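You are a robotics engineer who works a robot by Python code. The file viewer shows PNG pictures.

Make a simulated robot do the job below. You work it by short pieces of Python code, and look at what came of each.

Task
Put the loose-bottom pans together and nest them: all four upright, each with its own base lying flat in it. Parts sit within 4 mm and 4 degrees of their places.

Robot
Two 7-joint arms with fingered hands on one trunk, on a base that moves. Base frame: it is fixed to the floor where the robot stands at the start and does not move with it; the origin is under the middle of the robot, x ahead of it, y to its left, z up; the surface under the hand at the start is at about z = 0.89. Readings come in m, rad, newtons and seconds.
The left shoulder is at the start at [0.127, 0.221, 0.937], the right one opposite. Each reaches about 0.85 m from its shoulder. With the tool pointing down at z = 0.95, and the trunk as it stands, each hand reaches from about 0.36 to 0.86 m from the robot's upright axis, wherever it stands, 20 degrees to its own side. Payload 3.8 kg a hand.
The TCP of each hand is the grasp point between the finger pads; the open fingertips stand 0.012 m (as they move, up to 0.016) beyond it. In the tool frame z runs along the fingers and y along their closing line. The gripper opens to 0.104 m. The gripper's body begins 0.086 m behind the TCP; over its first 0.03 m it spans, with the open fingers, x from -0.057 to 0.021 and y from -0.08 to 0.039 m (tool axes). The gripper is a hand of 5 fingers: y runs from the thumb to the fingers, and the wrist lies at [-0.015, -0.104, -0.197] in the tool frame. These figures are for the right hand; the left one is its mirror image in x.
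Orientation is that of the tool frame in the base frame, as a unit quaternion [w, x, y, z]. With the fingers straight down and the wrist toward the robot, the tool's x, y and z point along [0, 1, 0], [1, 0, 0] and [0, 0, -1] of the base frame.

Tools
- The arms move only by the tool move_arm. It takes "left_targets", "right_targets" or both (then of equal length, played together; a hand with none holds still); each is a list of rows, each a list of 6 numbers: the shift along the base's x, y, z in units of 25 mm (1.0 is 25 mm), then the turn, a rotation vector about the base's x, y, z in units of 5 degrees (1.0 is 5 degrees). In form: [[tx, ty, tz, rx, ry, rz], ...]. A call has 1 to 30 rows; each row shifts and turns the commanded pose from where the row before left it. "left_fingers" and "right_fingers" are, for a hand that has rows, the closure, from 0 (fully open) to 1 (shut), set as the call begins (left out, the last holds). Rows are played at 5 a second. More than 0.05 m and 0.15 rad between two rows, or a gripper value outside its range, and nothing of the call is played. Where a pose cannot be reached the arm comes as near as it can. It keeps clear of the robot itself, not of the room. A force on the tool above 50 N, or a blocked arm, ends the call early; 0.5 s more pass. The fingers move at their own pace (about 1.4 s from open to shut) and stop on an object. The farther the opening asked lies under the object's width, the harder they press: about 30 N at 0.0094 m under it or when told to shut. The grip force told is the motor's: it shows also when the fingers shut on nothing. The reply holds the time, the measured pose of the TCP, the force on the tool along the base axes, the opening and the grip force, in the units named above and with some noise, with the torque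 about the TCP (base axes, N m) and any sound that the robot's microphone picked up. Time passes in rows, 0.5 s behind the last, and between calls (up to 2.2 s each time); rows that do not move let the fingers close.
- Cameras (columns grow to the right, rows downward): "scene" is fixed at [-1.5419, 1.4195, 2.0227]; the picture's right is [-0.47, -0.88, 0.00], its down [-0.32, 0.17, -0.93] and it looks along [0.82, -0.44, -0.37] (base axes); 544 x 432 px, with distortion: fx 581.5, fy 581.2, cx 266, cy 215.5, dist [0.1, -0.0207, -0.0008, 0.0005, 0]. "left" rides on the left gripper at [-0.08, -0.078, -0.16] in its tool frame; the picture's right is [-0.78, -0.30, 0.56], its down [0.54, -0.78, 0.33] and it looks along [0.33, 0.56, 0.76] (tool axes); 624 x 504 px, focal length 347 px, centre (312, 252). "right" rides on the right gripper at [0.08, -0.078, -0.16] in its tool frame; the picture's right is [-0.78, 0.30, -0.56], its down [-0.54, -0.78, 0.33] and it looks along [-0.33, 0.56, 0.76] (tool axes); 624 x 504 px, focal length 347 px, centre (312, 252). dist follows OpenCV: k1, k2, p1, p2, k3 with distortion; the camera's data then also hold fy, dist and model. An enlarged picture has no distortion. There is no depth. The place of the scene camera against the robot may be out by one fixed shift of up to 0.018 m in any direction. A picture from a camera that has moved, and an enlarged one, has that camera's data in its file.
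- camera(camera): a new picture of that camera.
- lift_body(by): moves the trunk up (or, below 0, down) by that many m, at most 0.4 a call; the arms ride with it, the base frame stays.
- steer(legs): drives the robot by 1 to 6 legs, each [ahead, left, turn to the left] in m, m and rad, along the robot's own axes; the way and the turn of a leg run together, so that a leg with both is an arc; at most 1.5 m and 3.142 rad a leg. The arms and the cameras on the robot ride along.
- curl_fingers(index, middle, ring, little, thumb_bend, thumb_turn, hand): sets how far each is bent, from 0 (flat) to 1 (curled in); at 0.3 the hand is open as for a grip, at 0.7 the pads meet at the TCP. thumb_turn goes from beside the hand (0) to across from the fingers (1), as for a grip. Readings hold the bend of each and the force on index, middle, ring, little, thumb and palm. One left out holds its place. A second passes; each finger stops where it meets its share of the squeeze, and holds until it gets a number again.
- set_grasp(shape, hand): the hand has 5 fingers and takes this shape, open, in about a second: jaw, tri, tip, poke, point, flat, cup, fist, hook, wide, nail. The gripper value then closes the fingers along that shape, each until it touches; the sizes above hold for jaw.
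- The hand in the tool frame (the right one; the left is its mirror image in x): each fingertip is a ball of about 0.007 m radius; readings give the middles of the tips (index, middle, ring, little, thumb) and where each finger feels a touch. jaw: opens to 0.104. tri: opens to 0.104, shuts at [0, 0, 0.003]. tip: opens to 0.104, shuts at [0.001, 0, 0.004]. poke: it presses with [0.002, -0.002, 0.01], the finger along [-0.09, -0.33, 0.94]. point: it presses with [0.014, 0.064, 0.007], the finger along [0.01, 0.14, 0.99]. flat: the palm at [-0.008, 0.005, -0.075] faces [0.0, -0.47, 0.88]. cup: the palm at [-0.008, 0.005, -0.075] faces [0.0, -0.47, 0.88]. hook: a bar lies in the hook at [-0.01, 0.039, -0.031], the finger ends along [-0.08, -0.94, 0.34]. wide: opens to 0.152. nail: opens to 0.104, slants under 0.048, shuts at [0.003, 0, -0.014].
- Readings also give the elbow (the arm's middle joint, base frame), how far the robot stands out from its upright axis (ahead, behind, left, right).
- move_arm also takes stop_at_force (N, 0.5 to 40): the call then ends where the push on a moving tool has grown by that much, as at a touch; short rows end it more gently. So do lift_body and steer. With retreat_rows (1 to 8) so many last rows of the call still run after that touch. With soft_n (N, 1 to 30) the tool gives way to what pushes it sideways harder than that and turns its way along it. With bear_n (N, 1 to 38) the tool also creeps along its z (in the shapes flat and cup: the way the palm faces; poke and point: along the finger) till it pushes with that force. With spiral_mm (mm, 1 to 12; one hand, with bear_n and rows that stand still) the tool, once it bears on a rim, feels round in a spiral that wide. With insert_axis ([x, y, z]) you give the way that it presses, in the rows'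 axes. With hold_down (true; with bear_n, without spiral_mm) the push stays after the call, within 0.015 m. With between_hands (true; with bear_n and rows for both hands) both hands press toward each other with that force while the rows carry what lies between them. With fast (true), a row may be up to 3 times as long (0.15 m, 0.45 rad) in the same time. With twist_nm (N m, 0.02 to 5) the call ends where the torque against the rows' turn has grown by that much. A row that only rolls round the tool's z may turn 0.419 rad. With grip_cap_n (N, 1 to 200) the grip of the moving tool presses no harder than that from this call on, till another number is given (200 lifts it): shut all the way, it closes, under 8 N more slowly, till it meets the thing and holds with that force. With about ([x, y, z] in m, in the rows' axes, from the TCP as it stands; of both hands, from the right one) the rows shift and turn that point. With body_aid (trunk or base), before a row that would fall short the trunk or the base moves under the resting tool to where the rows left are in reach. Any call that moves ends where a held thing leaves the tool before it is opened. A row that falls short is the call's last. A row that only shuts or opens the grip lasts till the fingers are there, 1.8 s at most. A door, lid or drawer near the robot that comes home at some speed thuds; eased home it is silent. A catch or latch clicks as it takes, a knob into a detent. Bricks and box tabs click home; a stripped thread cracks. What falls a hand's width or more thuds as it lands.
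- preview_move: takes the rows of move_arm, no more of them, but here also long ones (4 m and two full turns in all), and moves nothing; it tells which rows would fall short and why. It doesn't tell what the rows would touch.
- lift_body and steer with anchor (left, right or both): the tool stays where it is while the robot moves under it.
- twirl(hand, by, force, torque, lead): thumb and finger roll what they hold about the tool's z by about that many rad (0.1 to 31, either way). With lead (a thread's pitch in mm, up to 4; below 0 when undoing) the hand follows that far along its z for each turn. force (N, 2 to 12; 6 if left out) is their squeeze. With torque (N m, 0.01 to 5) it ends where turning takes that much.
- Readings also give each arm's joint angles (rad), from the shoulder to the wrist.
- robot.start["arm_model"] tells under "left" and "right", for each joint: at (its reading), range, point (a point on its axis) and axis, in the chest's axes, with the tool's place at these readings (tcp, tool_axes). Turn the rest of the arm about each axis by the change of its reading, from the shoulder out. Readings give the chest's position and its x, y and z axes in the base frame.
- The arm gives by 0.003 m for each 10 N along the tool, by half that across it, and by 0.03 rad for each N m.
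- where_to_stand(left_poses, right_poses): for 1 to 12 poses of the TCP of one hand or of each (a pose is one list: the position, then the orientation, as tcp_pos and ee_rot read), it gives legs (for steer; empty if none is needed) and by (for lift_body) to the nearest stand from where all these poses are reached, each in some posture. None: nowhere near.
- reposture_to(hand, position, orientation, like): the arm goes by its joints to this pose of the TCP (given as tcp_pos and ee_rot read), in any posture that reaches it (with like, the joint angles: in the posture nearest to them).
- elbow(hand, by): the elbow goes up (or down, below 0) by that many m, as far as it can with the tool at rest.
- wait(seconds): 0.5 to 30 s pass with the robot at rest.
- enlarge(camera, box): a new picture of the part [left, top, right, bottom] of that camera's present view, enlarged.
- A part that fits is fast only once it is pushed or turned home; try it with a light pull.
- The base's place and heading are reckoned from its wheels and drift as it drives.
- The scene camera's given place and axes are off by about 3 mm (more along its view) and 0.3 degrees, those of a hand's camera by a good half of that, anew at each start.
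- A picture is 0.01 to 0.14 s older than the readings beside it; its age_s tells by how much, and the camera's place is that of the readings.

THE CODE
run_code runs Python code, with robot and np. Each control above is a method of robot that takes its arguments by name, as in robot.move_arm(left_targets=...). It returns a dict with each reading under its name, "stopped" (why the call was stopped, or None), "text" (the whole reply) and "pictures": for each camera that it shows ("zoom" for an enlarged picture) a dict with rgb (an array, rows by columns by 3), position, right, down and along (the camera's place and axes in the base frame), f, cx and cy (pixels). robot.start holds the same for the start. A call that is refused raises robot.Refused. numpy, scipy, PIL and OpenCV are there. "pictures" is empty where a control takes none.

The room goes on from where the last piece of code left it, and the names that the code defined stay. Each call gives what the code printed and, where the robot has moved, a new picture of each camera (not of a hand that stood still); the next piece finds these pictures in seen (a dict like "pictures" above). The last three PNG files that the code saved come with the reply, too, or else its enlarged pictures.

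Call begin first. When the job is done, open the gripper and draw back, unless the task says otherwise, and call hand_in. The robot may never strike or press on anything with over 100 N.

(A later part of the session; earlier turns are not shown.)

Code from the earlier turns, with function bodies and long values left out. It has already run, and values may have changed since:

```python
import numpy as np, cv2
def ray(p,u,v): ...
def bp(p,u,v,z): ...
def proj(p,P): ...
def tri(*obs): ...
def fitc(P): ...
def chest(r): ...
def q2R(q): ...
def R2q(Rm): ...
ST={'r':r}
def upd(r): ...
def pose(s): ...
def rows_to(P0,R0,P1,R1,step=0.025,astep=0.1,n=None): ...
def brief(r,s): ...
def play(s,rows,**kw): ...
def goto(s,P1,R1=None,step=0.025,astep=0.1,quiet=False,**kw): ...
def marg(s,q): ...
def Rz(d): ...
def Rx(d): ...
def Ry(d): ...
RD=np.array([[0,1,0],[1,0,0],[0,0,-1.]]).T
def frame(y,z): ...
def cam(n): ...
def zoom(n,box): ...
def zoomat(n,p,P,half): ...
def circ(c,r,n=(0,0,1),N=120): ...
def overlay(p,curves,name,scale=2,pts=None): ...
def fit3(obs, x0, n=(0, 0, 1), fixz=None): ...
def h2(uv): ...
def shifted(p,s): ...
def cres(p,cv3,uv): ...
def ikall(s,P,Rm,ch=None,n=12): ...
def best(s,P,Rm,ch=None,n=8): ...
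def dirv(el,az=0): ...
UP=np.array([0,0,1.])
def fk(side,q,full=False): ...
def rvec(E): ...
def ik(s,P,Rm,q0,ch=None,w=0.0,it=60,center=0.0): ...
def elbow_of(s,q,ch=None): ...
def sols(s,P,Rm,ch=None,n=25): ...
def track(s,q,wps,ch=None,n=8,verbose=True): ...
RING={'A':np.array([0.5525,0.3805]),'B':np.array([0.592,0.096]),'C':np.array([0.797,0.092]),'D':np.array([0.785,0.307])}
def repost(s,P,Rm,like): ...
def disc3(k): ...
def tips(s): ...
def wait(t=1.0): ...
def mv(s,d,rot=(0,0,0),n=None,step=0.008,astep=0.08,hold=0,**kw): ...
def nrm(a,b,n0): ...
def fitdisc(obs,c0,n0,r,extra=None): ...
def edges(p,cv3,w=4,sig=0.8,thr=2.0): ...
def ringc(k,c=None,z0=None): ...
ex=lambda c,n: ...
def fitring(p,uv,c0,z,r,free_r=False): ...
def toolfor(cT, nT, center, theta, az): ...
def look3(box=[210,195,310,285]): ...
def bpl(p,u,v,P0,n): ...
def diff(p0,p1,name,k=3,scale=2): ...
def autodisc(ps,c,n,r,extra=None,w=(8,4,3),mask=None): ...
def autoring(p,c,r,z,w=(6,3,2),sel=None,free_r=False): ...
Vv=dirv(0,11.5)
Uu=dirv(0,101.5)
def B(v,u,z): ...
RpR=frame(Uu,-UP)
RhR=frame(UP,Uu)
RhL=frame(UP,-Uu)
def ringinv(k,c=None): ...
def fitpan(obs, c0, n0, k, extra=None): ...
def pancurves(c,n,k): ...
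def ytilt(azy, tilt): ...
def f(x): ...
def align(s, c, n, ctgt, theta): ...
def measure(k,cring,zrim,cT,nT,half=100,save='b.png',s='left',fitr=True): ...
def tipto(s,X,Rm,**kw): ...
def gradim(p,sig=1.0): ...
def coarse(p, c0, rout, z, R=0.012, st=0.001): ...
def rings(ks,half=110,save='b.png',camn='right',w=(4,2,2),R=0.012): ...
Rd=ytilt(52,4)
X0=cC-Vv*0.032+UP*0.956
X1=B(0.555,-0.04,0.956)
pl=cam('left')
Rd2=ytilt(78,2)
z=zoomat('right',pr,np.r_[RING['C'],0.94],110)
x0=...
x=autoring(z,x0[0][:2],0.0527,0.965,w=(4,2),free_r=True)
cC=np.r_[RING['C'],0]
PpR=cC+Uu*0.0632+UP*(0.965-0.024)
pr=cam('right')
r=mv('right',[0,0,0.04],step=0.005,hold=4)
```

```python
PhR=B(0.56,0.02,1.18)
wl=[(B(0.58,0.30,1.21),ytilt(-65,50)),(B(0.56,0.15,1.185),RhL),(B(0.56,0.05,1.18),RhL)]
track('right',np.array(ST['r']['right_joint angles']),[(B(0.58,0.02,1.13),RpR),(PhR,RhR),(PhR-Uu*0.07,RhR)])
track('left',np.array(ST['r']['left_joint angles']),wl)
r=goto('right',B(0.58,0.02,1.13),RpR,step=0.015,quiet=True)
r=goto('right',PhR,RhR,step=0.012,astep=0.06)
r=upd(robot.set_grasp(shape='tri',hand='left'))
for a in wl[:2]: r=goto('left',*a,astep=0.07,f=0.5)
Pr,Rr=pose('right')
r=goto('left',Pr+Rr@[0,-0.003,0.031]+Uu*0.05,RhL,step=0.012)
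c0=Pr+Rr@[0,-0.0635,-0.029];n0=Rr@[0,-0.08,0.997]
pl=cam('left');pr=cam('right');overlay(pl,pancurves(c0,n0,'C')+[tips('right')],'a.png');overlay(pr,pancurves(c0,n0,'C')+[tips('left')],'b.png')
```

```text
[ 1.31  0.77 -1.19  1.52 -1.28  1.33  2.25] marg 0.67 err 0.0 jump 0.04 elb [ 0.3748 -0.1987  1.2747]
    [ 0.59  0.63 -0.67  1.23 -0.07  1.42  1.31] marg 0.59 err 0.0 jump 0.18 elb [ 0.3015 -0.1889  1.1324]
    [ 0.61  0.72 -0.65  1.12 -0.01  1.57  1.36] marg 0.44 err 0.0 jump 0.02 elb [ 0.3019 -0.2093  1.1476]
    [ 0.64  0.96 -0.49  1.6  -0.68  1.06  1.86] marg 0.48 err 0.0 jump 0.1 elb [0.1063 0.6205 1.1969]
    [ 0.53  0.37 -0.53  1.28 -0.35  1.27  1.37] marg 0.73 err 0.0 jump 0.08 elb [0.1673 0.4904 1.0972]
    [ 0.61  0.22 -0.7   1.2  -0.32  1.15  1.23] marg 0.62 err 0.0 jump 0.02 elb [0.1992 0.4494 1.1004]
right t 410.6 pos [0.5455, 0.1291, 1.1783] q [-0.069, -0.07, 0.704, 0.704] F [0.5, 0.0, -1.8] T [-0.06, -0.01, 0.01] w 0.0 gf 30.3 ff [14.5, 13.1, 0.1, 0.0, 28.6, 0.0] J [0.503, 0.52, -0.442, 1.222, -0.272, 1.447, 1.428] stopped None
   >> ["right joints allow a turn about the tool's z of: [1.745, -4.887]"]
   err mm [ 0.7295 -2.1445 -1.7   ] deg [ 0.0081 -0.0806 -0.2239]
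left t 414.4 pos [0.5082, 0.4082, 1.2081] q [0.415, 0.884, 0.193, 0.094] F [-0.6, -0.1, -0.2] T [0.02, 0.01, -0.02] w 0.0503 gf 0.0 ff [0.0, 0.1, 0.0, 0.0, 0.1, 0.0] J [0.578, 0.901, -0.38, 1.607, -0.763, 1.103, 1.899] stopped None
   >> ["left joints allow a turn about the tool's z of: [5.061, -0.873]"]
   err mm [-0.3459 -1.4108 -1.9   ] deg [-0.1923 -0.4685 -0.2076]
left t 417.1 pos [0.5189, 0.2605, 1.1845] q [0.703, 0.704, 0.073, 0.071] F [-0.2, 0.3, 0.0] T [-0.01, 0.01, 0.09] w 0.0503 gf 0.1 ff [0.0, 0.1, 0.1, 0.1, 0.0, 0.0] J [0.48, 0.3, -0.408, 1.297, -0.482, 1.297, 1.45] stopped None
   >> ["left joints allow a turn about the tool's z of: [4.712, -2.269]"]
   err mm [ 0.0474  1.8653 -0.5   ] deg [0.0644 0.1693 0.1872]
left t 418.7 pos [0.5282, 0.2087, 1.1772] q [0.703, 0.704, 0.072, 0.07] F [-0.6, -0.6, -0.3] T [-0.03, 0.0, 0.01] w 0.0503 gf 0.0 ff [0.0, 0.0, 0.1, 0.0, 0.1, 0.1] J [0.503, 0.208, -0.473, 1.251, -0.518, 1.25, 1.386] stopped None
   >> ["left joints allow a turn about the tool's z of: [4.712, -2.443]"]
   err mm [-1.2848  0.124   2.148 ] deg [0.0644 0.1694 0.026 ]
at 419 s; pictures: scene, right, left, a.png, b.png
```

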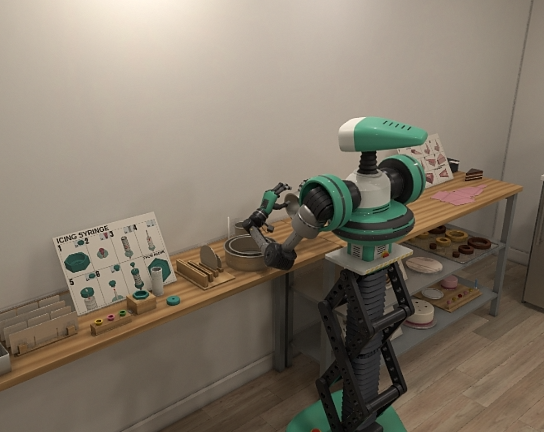

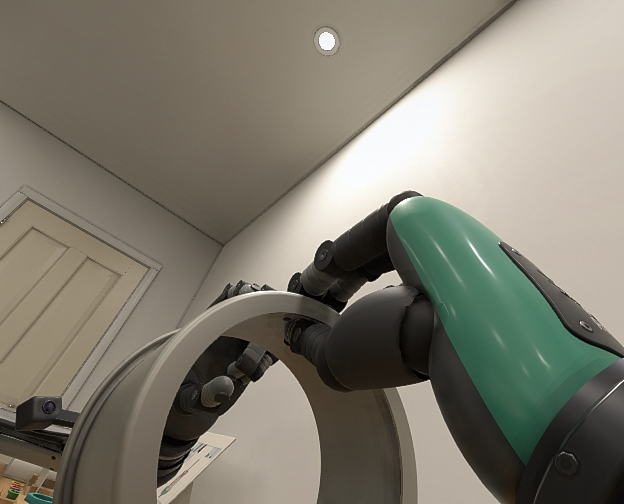

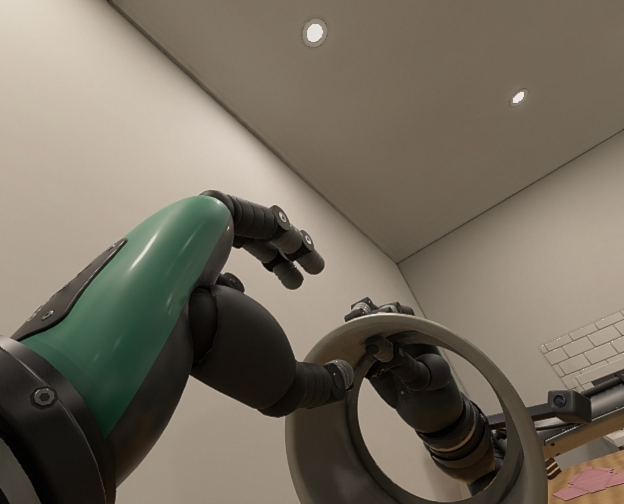

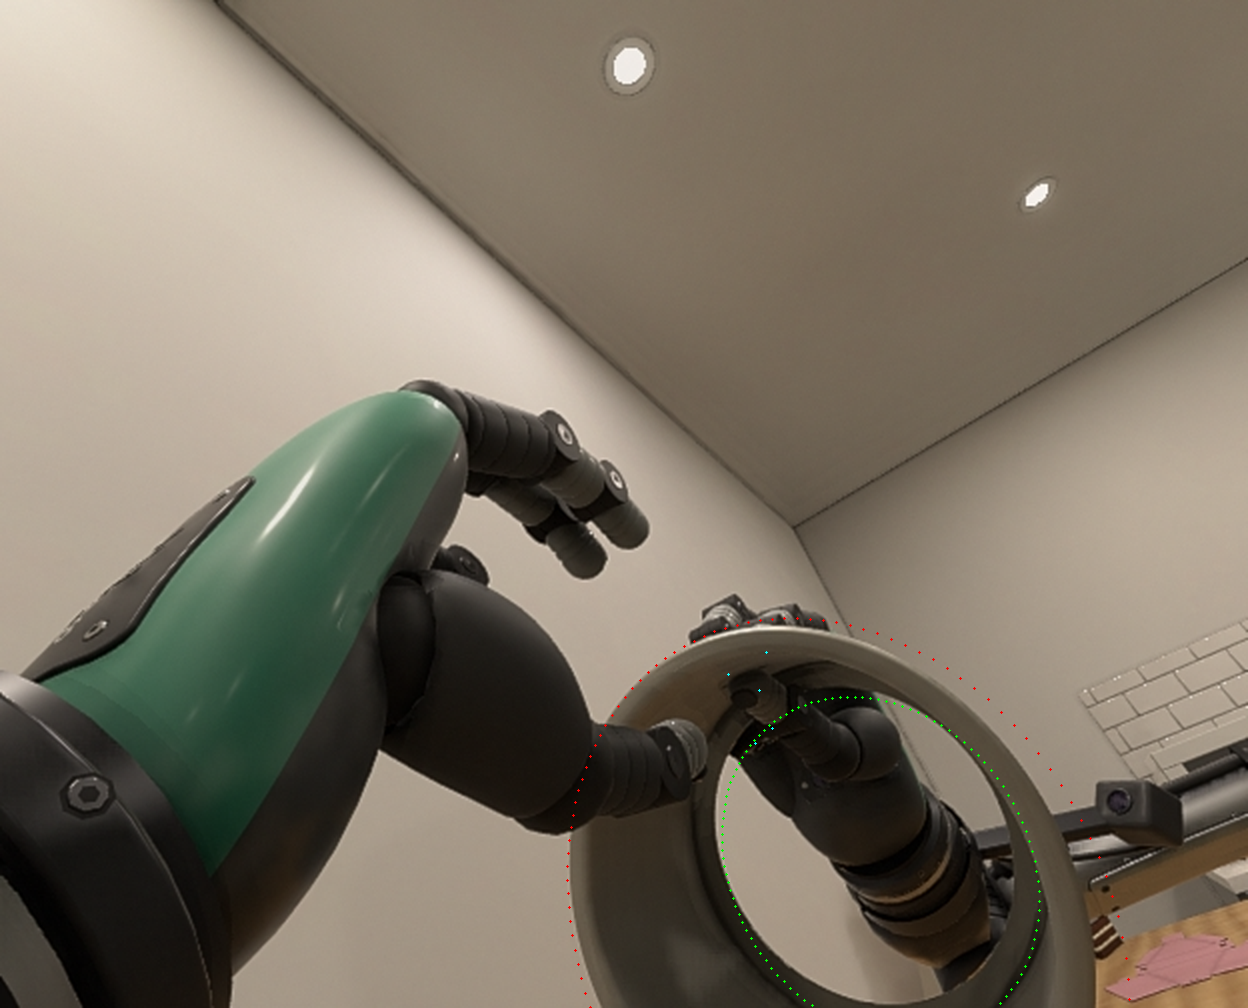

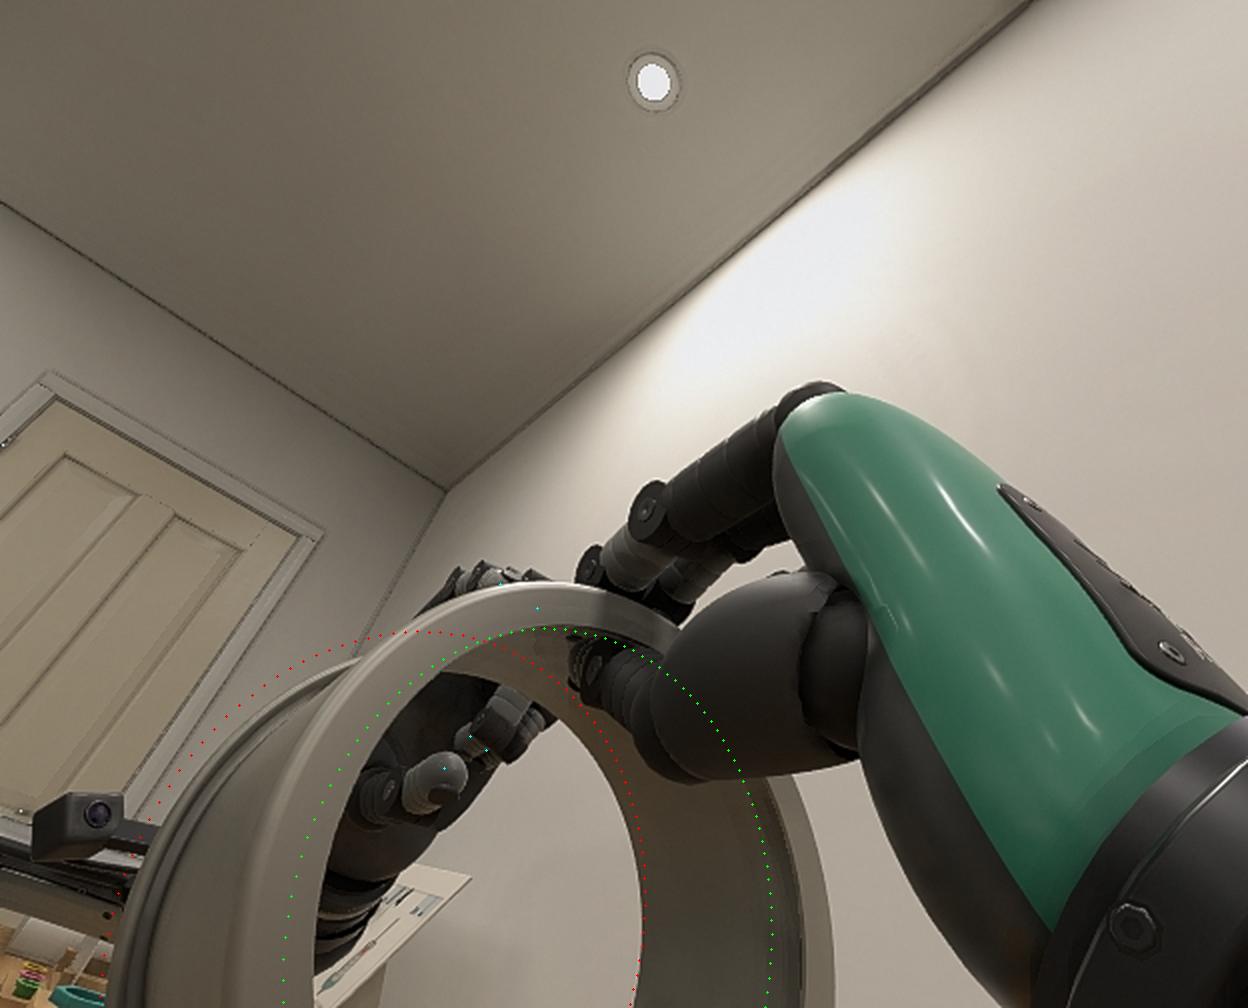

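```python
oL=[(pl,h2([(590,1000),(570,880),(578,830),(610,725),(680,655),(760,627),(840,637),(920,680),(1000,760),(1060,850),(1096,980)]),0.0745,0.0715),(pl,h2([(714,820),(730,760),(720,880),(770,965),(850,1000),(980,835),(940,740),(880,692)][:5]),0.001,0.0527)]
oR=[(pr,h2([(312,990),(328,850),(375,745),(450,665),(545,626),(600,632),(660,662),(775,800),(803,940)]),0.0,0.0527),(pr,h2([(450,672),(510,688),(580,745),(630,830),(641,930),(632,1000)]),0.074,0.0635),(pr,h2([(110,990),(140,870),(200,770),(280,692),(340,662)]),0.0745,0.0715)]
for nm,o in [('L',oL),('R',oR),('all',oL+oR)]:
    c,n,e=fitpan(o,c0,n0,'C');print(nm,np.abs(e).max().round(1),'tool',Rr.T@(c-Pr),Rr.T@n)
    top=c+n*0.060+frame(UP,n)[:,1]*0.064;print('  wall point',Rr.T@(top-Pr))
```

```text
L 4.8 tool [-0.0072 -0.0587 -0.04  ] [-0.0002 -0.1269  0.9919]
  wall point [-0.0072 -0.0028  0.0277]
R 1.5 tool [-0.0024 -0.0625 -0.0344] [-0.0115 -0.1371  0.9905]
  wall point [-0.0033 -0.0074  0.0338]
all 6.6 tool [-0.0028 -0.061  -0.0327] [-0.0165 -0.1462  0.9891]
  wall point [-0.004  -0.0064  0.036 ]
at 419 s; pictures: none, as the robot has not moved
```

```python
PhL=Pr+Rr@[-0.005,-0.005,0.031]
r=goto('left',PhL,RhL,step=0.006,stop_at_force=4)
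r=play('left',[[0]*6]*8,f=1.0);brief(r,'left');brief(r,'right');print(r['left_fingertips'],r['right_fingertips'])
```

```text
left t 421.2 pos [0.5465, 0.1612, 1.171] q [0.705, 0.702, 0.07, 0.073] F [-0.1, -0.3, 0.0] T [0.0, 0.0, -0.03] w 0.0503 gf 0.1 ff [0.1, 0.0, 0.1, 0.1, 0.0, 0.1] J [0.578, 0.127, -0.572, 1.136, -0.48, 1.218, 1.288] stopped None
   >> ["left joints allow a turn about the tool's z of: [6.283, -2.269]"]
   err mm [ 2.1431  0.6306 -2.0583] deg [-0.2175 -0.2662  0.1066]
left t 424.4 pos [0.5447, 0.1596, 1.1715] q [0.706, 0.701, 0.069, 0.072] F [-0.3, -0.6, 1.4] T [-0.07, 0.02, 0.0] w 0.0001 gf 30.3 ff [16.7, 12.8, 0.0, 0.1, 27.8, 0.0] J [0.578, 0.126, -0.572, 1.136, -0.478, 1.22, 1.288] stopped None
   >> ["left joints allow a turn about the tool's z of: [6.283, -2.269]"]
right t 424.4 pos [0.5453, 0.1288, 1.1773] q [-0.069, -0.07, 0.704, 0.704] F [-0.3, 0.3, -4.0] T [0.03, 0.0, 0.01] w 0.0 gf 30.1 ff [13.4, 12.5, 0.1, 0.0, 29.2, 0.0] J [0.504, 0.52, -0.442, 1.222, -0.272, 1.447, 1.428] stopped None
   >> ["left joints allow a turn about the tool's z of: [6.283, -2.269]"]
[[-0.0092, 0.0064, 0.0038], [0.0109, 0.0057, 0.0029], [0.0249, -0.0063, -0.0637], [0.037, -0.0061, -0.0703], [0.0004, -0.0025, 0.0021]] [[0.0096, 0.0032, 0.0023], [-0.0083, 0.0036, 0.0033], [-0.0248, -0.004, -0.0654], [-0.0371, -0.0051, -0.0709], [0.0001, -0.0064, 0.0023]]
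at 424 s; pictures: scene, right, left
```

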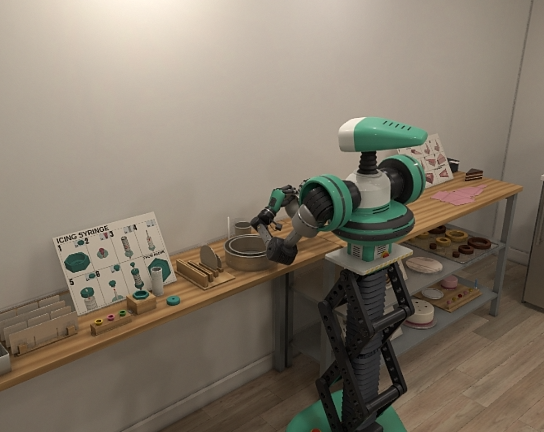

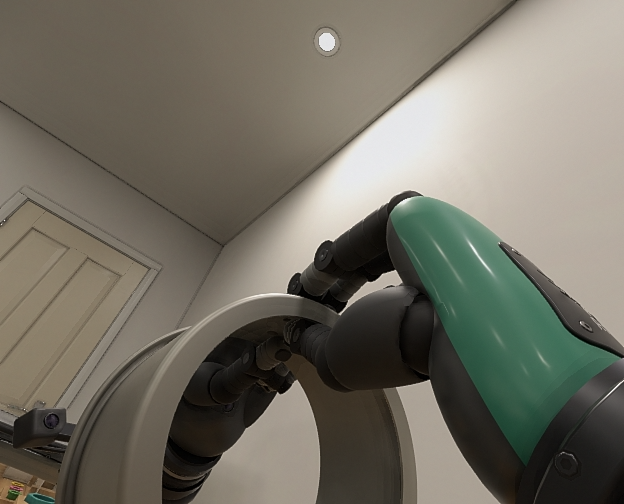

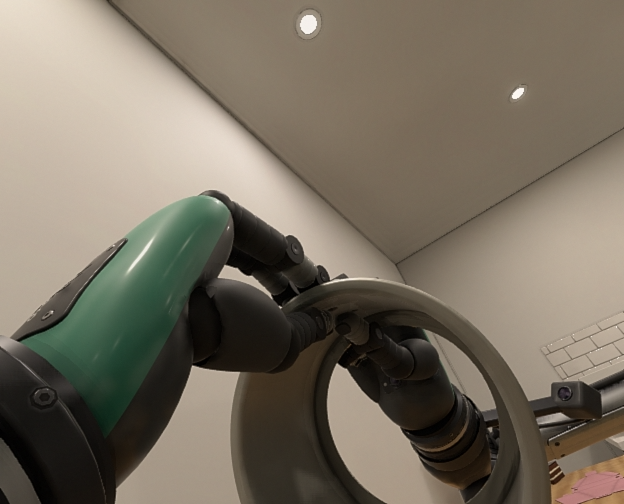

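```python
r=play('right',[[0]*6]*6,f=0.5)
r=mv('right',-Uu*0.07,step=0.01,stop_at_force=4)
for a in [(B(0.55,-0.12,1.22),frame(UP,Uu-0.5*UP)),(B(0.54,-0.16,1.25),Rz(80)@RD)]: r=goto('right',*a,quiet=True)
azy=-58;h=dirv(0,azy);cA3=np.r_[RING['B']+[0.003,0.001],0]
Pq=cA3+h*0.052+UP*1.075
wl=[(B(0.58,0.10,1.18),ytilt(-75,40)),(Pq+[0,0,0.03],ytilt(-62,0)),(Pq,ytilt(azy,-7))]
track('left',np.array(ST['r']['left_joint angles']),wl+[(Pq-[0,0,0.12],ytilt(azy,-7))])
for a in wl: r=goto('left',*a,step=0.012,astep=0.05,quiet=True)
brief(r,'left')
wr=(B(0.55,0.02,1.2),Rz(78)@RD)
r=goto('right',*wr)
pl=cam('left');pr=cam('right');zr=zoomat('right',pr,np.r_[RING['A'],1.01],115)
overlay(pl,[],'a.png');overlay(zr,[],'b.png')
```

```text
right t 430.4 pos [0.5603, 0.0604, 1.1782] q [-0.069, -0.07, 0.704, 0.703] F [0.6, 0.7, 0.3] T [-0.03, -0.01, 0.0] w 0.052 gf 0.1 ff [0.0, 0.0, 0.0, 0.0, 0.0, 0.1] J [0.527, 0.602, -0.4, 1.112, -0.222, 1.587, 1.478] stopped None
   >> ["right joints allow a turn about the tool's z of: [1.745, -0.524]"]
    [ 1.08  0.64 -1.05  1.54 -0.89  0.85  2.03] marg 0.62 err 0.0 jump 0.11 elb [0.219  0.5652 1.2178]
    [ 1.48  0.63 -1.48  1.34 -1.27  1.05  2.46] marg 0.54 err 0.0 jump 0.07 elb [0.2463 0.565  1.3018]
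    [ 1.51  0.57 -1.58  1.31 -1.35  1.05  2.59] marg 0.41 err 0.0 jump 0.02 elb [0.2582 0.5515 1.3054]
    [ 1.29  0.5  -1.59  1.17 -1.42  0.89  2.47] marg 0.42 err 0.0 jump 0.03 elb [0.2607 0.532  1.2477]
left t 443.3 pos [0.583, 0.3346, 1.0738] q [-0.059, 0.959, 0.276, -0.015] F [0.7, 0.3, 0.0] T [-0.09, -0.03, -0.02] w 0.0001 gf 29.7 ff [15.2, 12.4, 0.1, 0.0, 27.2, 0.1] J [1.389, 0.571, -1.396, 1.323, -1.491, 1.138, 2.609] stopped None
   >> ["left joints allow a turn about the tool's z of: [0.873, -0.175]"]
right t 445.8 pos [0.5353, 0.1285, 1.1994] q [0.002, 0.105, 0.994, 0.002] F [-0.7, -0.3, -0.3] T [0.02, -0.05, -0.01] w 0.052 gf 0.1 ff [0.0, 0.1, 0.0, 0.0, 0.0, 0.0] J [1.196, 0.857, -0.885, 1.843, -1.552, 1.377, 2.871] stopped None
   >> ["right joints allow a turn about the tool's z of: [0.0, -5.934]"]
   err mm [ 0.3288 -0.7509 -0.6   ] deg [ 0.2041 -0.252  -0.06  ]
at 446 s; pictures: scene, right, left, a.png, b.png
```

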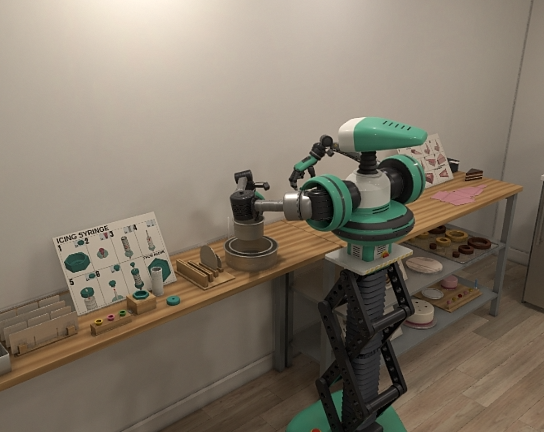

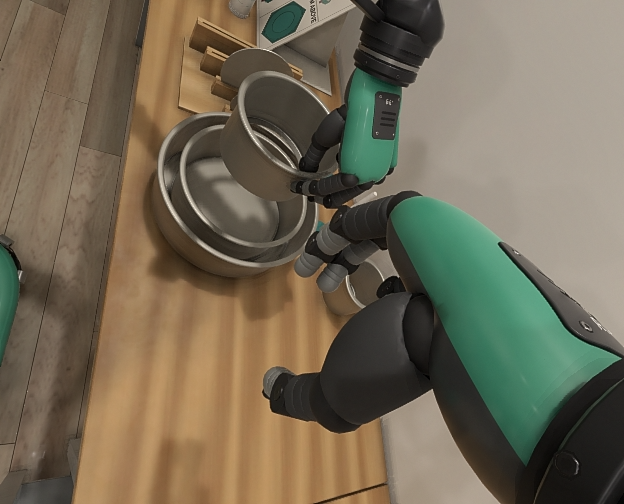

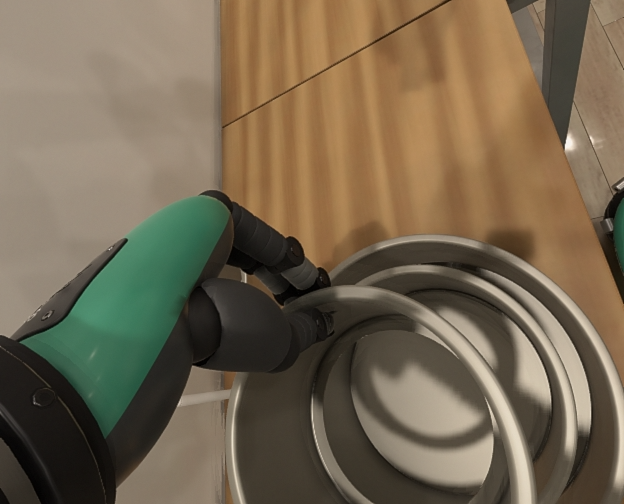

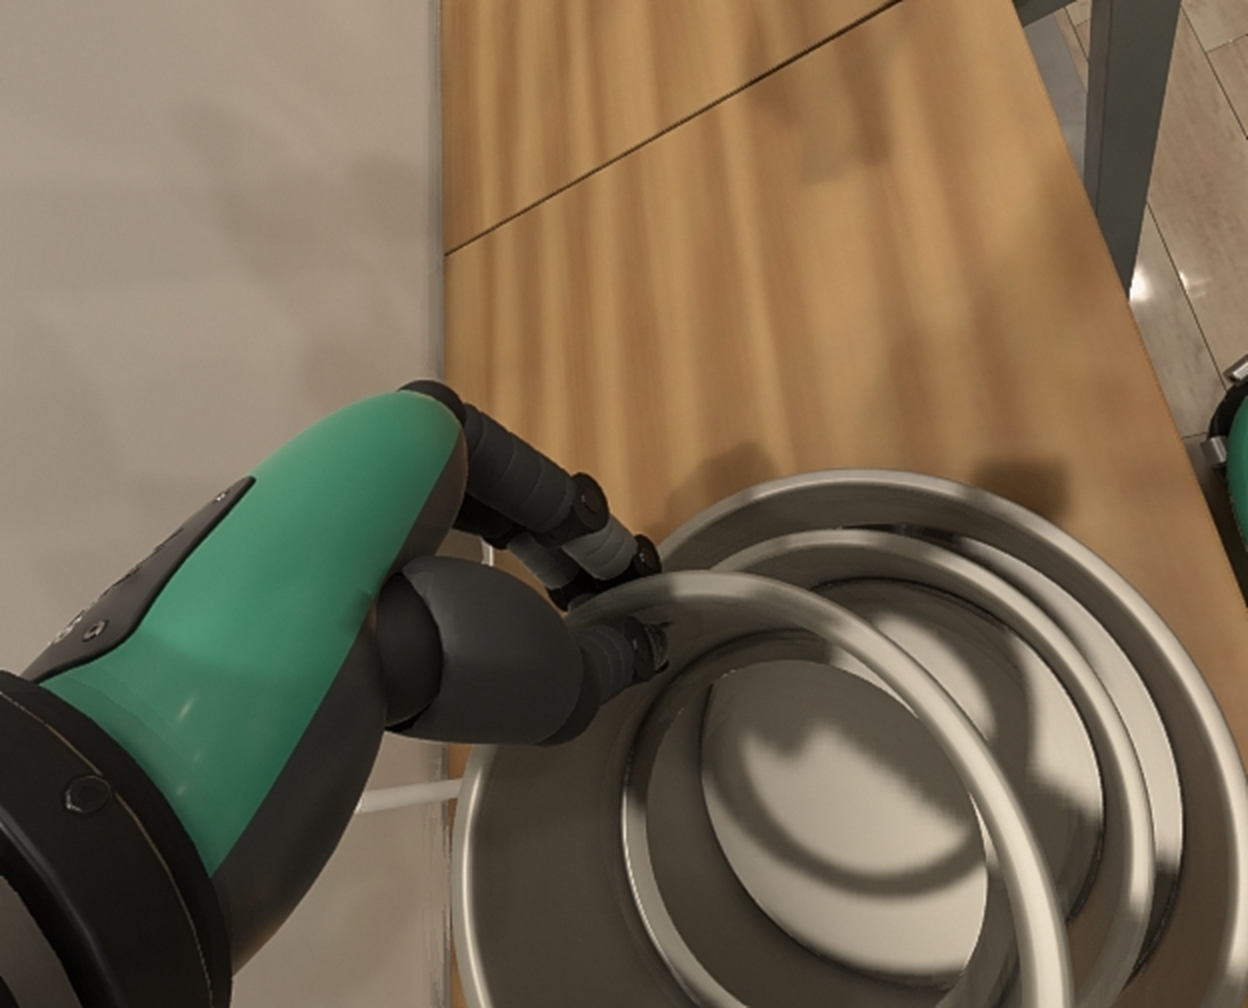

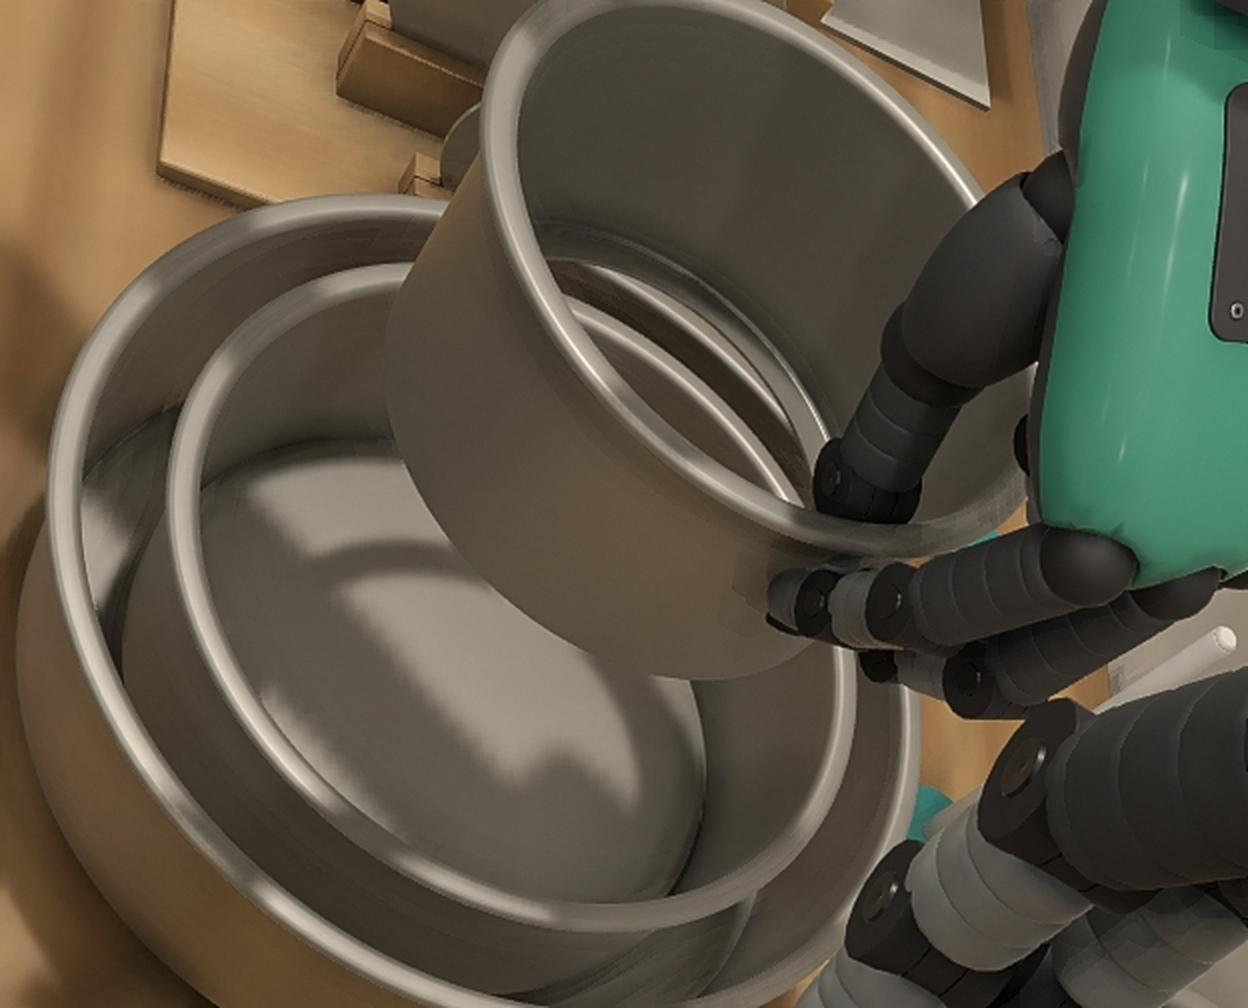

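```python
P,Rm=pose('left')
oL=[(pl,h2([(463,1000),(451,880),(470,752),(600,593),(690,570),(780,582),(880,635),(980,735),(1050,870),(1074,990)]),0.0745,0.0715),(pl,h2([(646,830),(670,725),(730,671),(790,660),(860,676),(910,712),(670,915),(730,990)]),0.002,0.0527)]
oR=[(zr,h2([(540,2),(490,60),(480,150),(515,290),(590,410),(700,500),(830,550),(930,556),(1020,510),(980,195),(900,90),(800,20)]),0.0745,0.0715),(zr,h2([(560,259),(630,273),(710,320),(770,390),(810,470)]),0.001,0.0527)]
c0=P-h*0.0635-UP*0.06
for nm,o in [('L',oL),('R',oR)]:
    c,n,e=fitpan(o,c0,UP,'C');print(nm,c,n,np.abs(e).max().round(1),'tool',Rm.T@(c-P),Rm.T@n,'top',c+n*0.075)
print('B L',fitring(pl,h2([(720,565),(780,538),(860,529),(960,553),(1050,620),(1120,720),(1152,860),(1135,970)]),RING['B'],0.9675,0.0969))
print('B R',autoring(zr,RING['B'],0.0969,0.9675,w=(8,3,2)),h)
```

```text
L [0.5548 0.3881 1.0169] [0.0099 0.0257 0.9996] 1.4 tool [ 0.0038 -0.0527  0.0634] [ 0.0238 -0.1385 -0.9901] top [0.5555 0.39   1.0919]
R [0.5494 0.3863 1.0184] [ 0.0012 -0.0043  1.    ] 1.4 tool [-0.0016 -0.0542  0.0621] [ 0.0005 -0.1179 -0.993 ] top [0.5495 0.386  1.0934]
B L (array([0.5594, 0.3791, 0.0969]), np.float64(1.7))
B R (array([0.553, 0.378]), 0.0969, np.float64(0.14455344905924752), 97) [ 0.5299 -0.848  -0.    ]
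at 446 s; pictures: none, as the robot has not moved
```

```python
ax=np.array([h[1],-h[0],0])
r=mv('left',-h*0.004+[0,0,-0.05],step=0.01)
r=mv('left',[0,0,-0.052],step=0.005,stop_at_force=3,hold=1)
r=mv('left',[0,0,-0.004],rot=ax*9,n=6,hold=1,stop_at_force=4)
r=mv('left',[0,0,-0.018],step=0.0015,stop_at_force=2.5)
r=wait(0.8);brief(r,'left')
pr=cam('right');zr=zoomat('right',pr,np.r_[RING['A'],0.96],110);overlay(zr,[],'b.png')
```

```text
left t 447.5 pos [0.5815, 0.338, 1.0246] q [-0.059, 0.959, 0.275, -0.016] F [0.3, 0.5, -0.9] T [-0.07, -0.02, -0.01] w 0.0001 gf 30.1 ff [15.1, 12.1, 0.0, 0.1, 27.2, 0.0] J [1.309, 0.569, -1.419, 1.299, -1.518, 1.058, 2.566] stopped None
   >> ["left joints allow a turn about the tool's z of: [0.873, -0.175]"]
left t 450.1 pos [0.5818, 0.336, 0.9736] q [-0.059, 0.959, 0.275, -0.015] F [-0.6, 0.9, -1.4] T [-0.08, -0.02, 0.01] w 0.0001 gf 30.1 ff [15.1, 12.0, 0.0, 0.0, 27.1, 0.0] J [1.232, 0.532, -1.44, 1.225, -1.536, 0.981, 2.508] stopped None
   >> ["left joints allow a turn about the tool's z of: [0.698, -0.349]"]
left t 451.7 pos [0.5814, 0.3384, 0.9698] q [0.016, 0.962, 0.274, 0.008] F [0.0, -0.6, -0.9] T [-0.03, -0.01, 0.0] w 0.0001 gf 30.0 ff [14.9, 12.0, 0.0, 0.1, 26.8, 0.1] J [1.143, 0.609, -1.365, 1.278, -1.452, 0.869, 2.386] stopped None
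   >> ["left joints allow a turn about the tool's z of: [0.873, -0.349]"]
left t 455.1 pos [0.5809, 0.338, 0.9523] q [0.014, 0.961, 0.276, 0.006] F [-0.3, 0.8, 1.5] T [0.01, 0.0, -0.01] w 0.0001 gf 29.9 ff [15.4, 12.0, 0.0, 0.1, 27.1, 0.0] J [1.119, 0.59, -1.367, 1.241, -1.449, 0.85, 2.354] stopped stopped in row 12 (left hand): the force on the tool changed by as much as was asked; the commanded pose now lies on the row's line, as far along as the tool got
   >> ["left joints allow a turn about the tool's z of: [0.873, -0.349]", "stopped in row 12 (left hand): the force on the tool changed by as much as was asked; the commanded pose now lies on the row's line, as far along as the tool got"]
left t 455.9 pos [0.5809, 0.338, 0.9523] q [0.014, 0.961, 0.276, 0.006] F [0.2, 0.4, 1.4] T [-0.01, 0.04, 0.02] w 0.0001 gf 29.8 ff [15.3, 12.1, 0.0, 0.0, 27.2, 0.0] J [1.119, 0.59, -1.367, 1.241, -1.449, 0.85, 2.354] stopped None
at 456 s; pictures: scene, left, b.png
```

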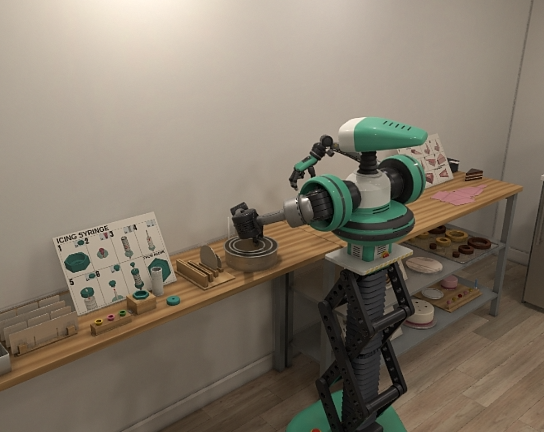

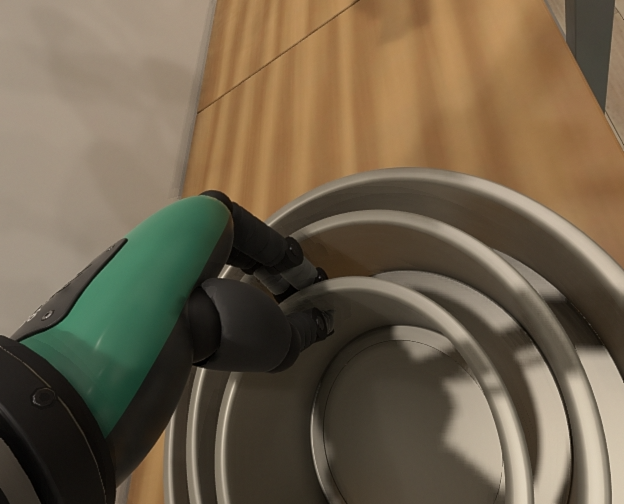

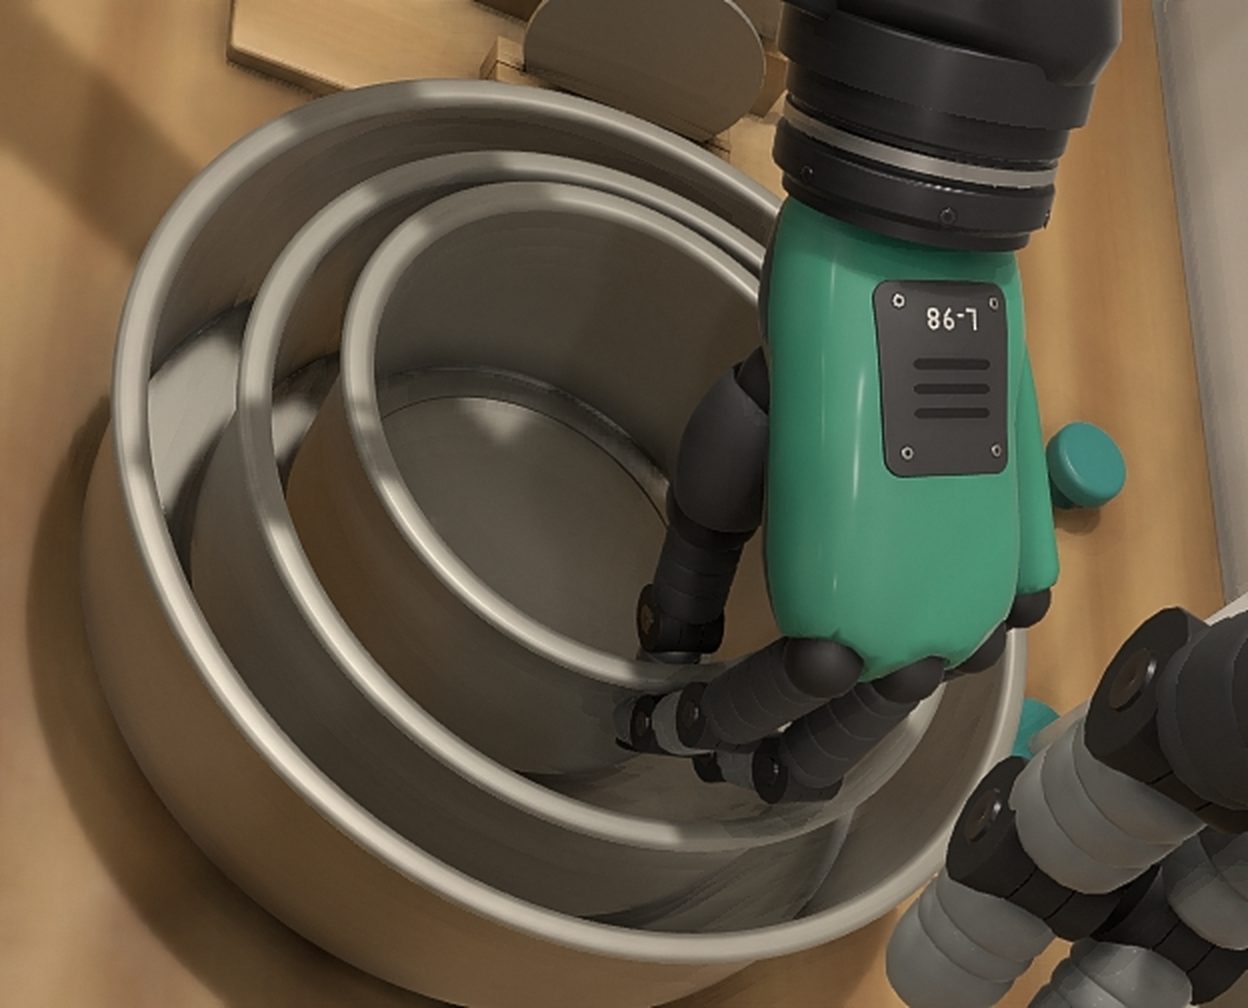

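```python
r=upd(robot.curl_fingers(thumb_bend=0.5,hand='left'));brief(r,'left')
r=mv('left',h*0.007+[0,0,0.010],step=0.003,stop_at_force=4)
r=mv('left',h*0.004+[0,0,0.025],step=0.005,stop_at_force=4)
r=mv('left',[0,0,0.06],step=0.02)
r=goto('left',B(0.60,0.36,1.15),ytilt(-45,25),quiet=True)
RING['C']=RING['B']-h[:2]*0.014
o2,zr=rings('ABC',R=0.008)
```

```text
left t 456.9 pos [0.581, 0.3379, 0.9518] q [0.014, 0.961, 0.276, 0.006] F [1.0, -0.1, 0.3] T [-0.02, -0.03, 0.01] w 0.0222 gf 0.2 ff [0.3, 0.1, 0.0, 0.1, 0.0, 0.0] J [1.119, 0.588, -1.367, 1.239, -1.449, 0.85, 2.354] stopped None
left t 458.4 pos [0.5836, 0.3315, 0.9628] q [0.014, 0.961, 0.276, 0.006] F [-0.3, 0.4, 0.0] T [0.01, 0.0, 0.01] w 0.0252 gf 0.1 ff [0.1, 0.1, 0.0, 0.0, 0.1, 0.0] J [1.138, 0.581, -1.368, 1.25, -1.457, 0.86, 2.382] stopped None
   >> ["left joints allow a turn about the tool's z of: [0.873, -0.349]"]
left t 460.2 pos [0.5879, 0.3278, 0.9879] q [0.014, 0.961, 0.276, 0.006] F [-0.1, 0.1, -0.4] T [0.0, -0.02, 0.01] w 0.0252 gf 0.1 ff [0.0, 0.0, 0.0, 0.0, 0.0, 0.1] J [1.178, 0.588, -1.363, 1.279, -1.461, 0.894, 2.426] stopped None
   >> ["left joints allow a turn about the tool's z of: [0.873, -0.349]"]
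left t 461.1 pos [0.5857, 0.3286, 1.0478] q [0.014, 0.961, 0.276, 0.007] F [-0.4, -0.8, -0.2] T [0.03, -0.01, 0.01] w 0.0252 gf 0.1 ff [0.0, 0.0, 0.1, 0.0, 0.1, 0.1] J [1.265, 0.628, -1.339, 1.363, -1.456, 0.977, 2.515] stopped None
   >> ["left joints allow a turn about the tool's z of: [1.047, -0.175]"]
right A [0.5536 0.3771] res 0.21 97 off mm [0. 0.]
right B [0.5526 0.3778] res 0.13 97 off mm [-1.   0.7]
right C [0.5441 0.3916] res 0.2 87 off mm [-9.5 14.4]
at 463 s; pictures: scene, left, b.png
```

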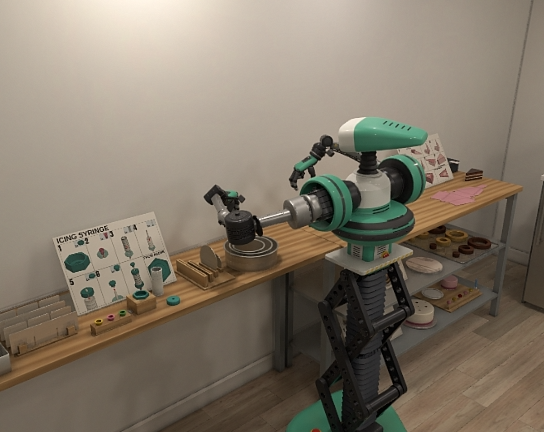

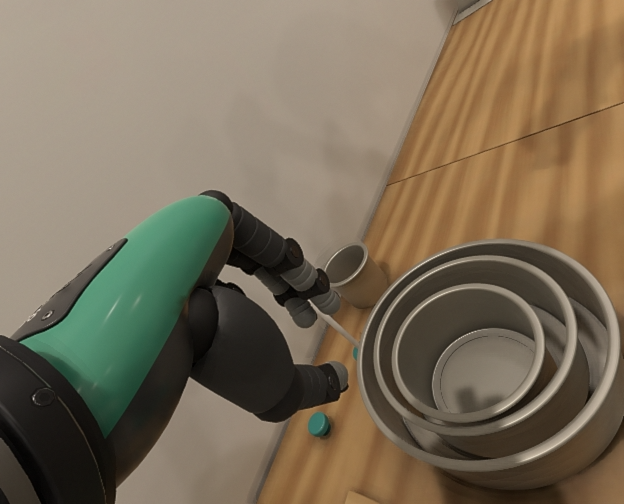

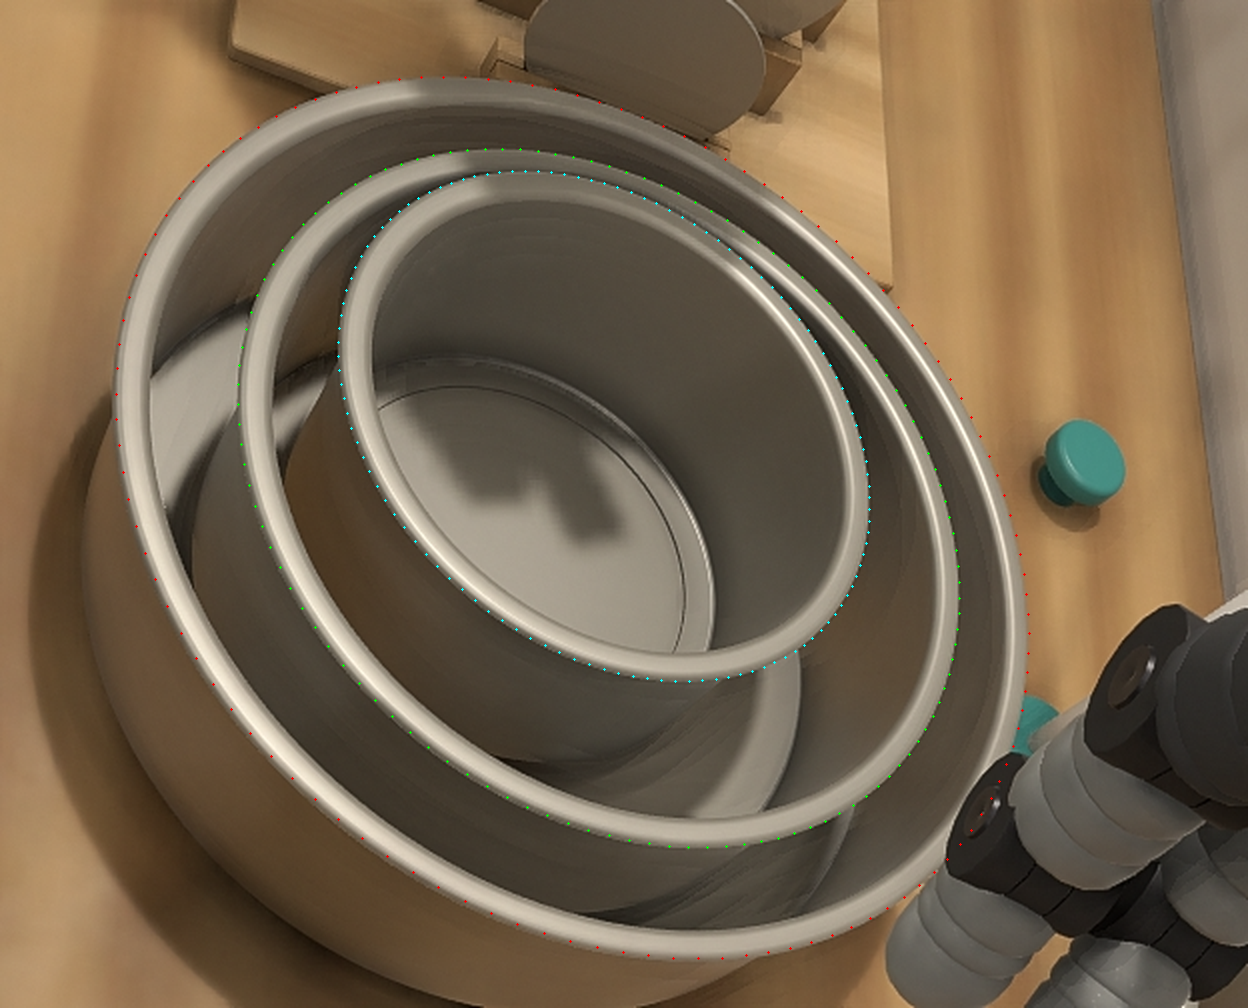

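```python
RING.update(o2)
print(RING)
```

```text
{'A': array([0.5536, 0.3771]), 'B': array([0.5526, 0.3778]), 'C': array([0.5441, 0.3916]), 'D': array([0.785, 0.307])}
at 463 s; pictures: none, as the robot has not moved
```

```python
for n,f in (('scene','a.png'),('left','b.png'),('right','c.png')):
    p=cam(n)
    if n=='scene': p=zoomat('scene',p,[0.6,0.4,0.95],70)
    overlay(p,[],f,2)
print(ST['r']['text'])
```

```text
t: 463.3
left_tcp_pos: [0.5178, 0.4717, 1.1506]
left_ee_rot: [0.202, 0.902, 0.373, 0.082]
left_ft_force: [0.5, 0.8, -0.5]
left_wrist_torque: [-0.01, 0.01, -0.03]
left_width: 0.0252
left_grip_force: 0.0
left_shape: fingers
left_bend: [0.7, 0.71, 1.0, 1.0, 0.58, 1.0]
left_finger forces: [0.0, 0.0, 0.0, 0.0, 0.0, 0.0]
left_fingertips: [[-0.0092, 0.0052, 0.0043], [0.009, 0.0047, 0.003], [0.0253, -0.0038, -0.0663], [0.0366, -0.006, -0.0713], [0.003, -0.0328, 0.0025]]
left_joint angles: [1.014, 1.269, -1.019, 1.749, -0.969, 0.745, 2.251]
left_elbow: [0.0783, 0.6545, 1.2787]
right_tcp_pos: [0.535, 0.128, 1.1994]
right_ee_rot: [0.002, 0.105, 0.994, 0.002]
right_ft_force: [1.4, 0.7, 0.4]
right_wrist_torque: [-0.02, -0.01, -0.01]
right_width: 0.052
right_grip_force: 0.1
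right_shape: tri
right_bend: [0.5, 0.5, 0.95, 0.96, 0.5, 1.0]
right_finger forces: [0.0, 0.0, 0.1, 0.0, 0.0, 0.1]
right_fingertips: [[0.0081, 0.0333, 0.0039], [-0.0094, 0.0337, 0.0036], [-0.0246, -0.007, -0.055], [-0.0364, -0.0077, -0.062], [-0.0001, -0.0341, 0.0029]]
right_joint angles: [1.196, 0.857, -0.885, 1.843, -1.552, 1.377, 2.871]
right_elbow: [0.3549, -0.2257, 1.2649]
left joints allow a turn about the tool's z of: [5.585, -0.349]
trunk travel left (down, up): [-0.396, 0.061]
robot x, y, heading: [0.0567, 0.1465, 0.201]
stands out: [0.554, 0.383, 0.561, 0.506]
chest position: [0.0352, 0.1437, 1.3255]
chest axes: [[0.9795, 0.2013, -0.0112], [-0.2013, 0.9795, 0.0001], [0.0109, 0.0022, 0.9999]]
at 463 s; pictures: a.png, b.png, c.png
```

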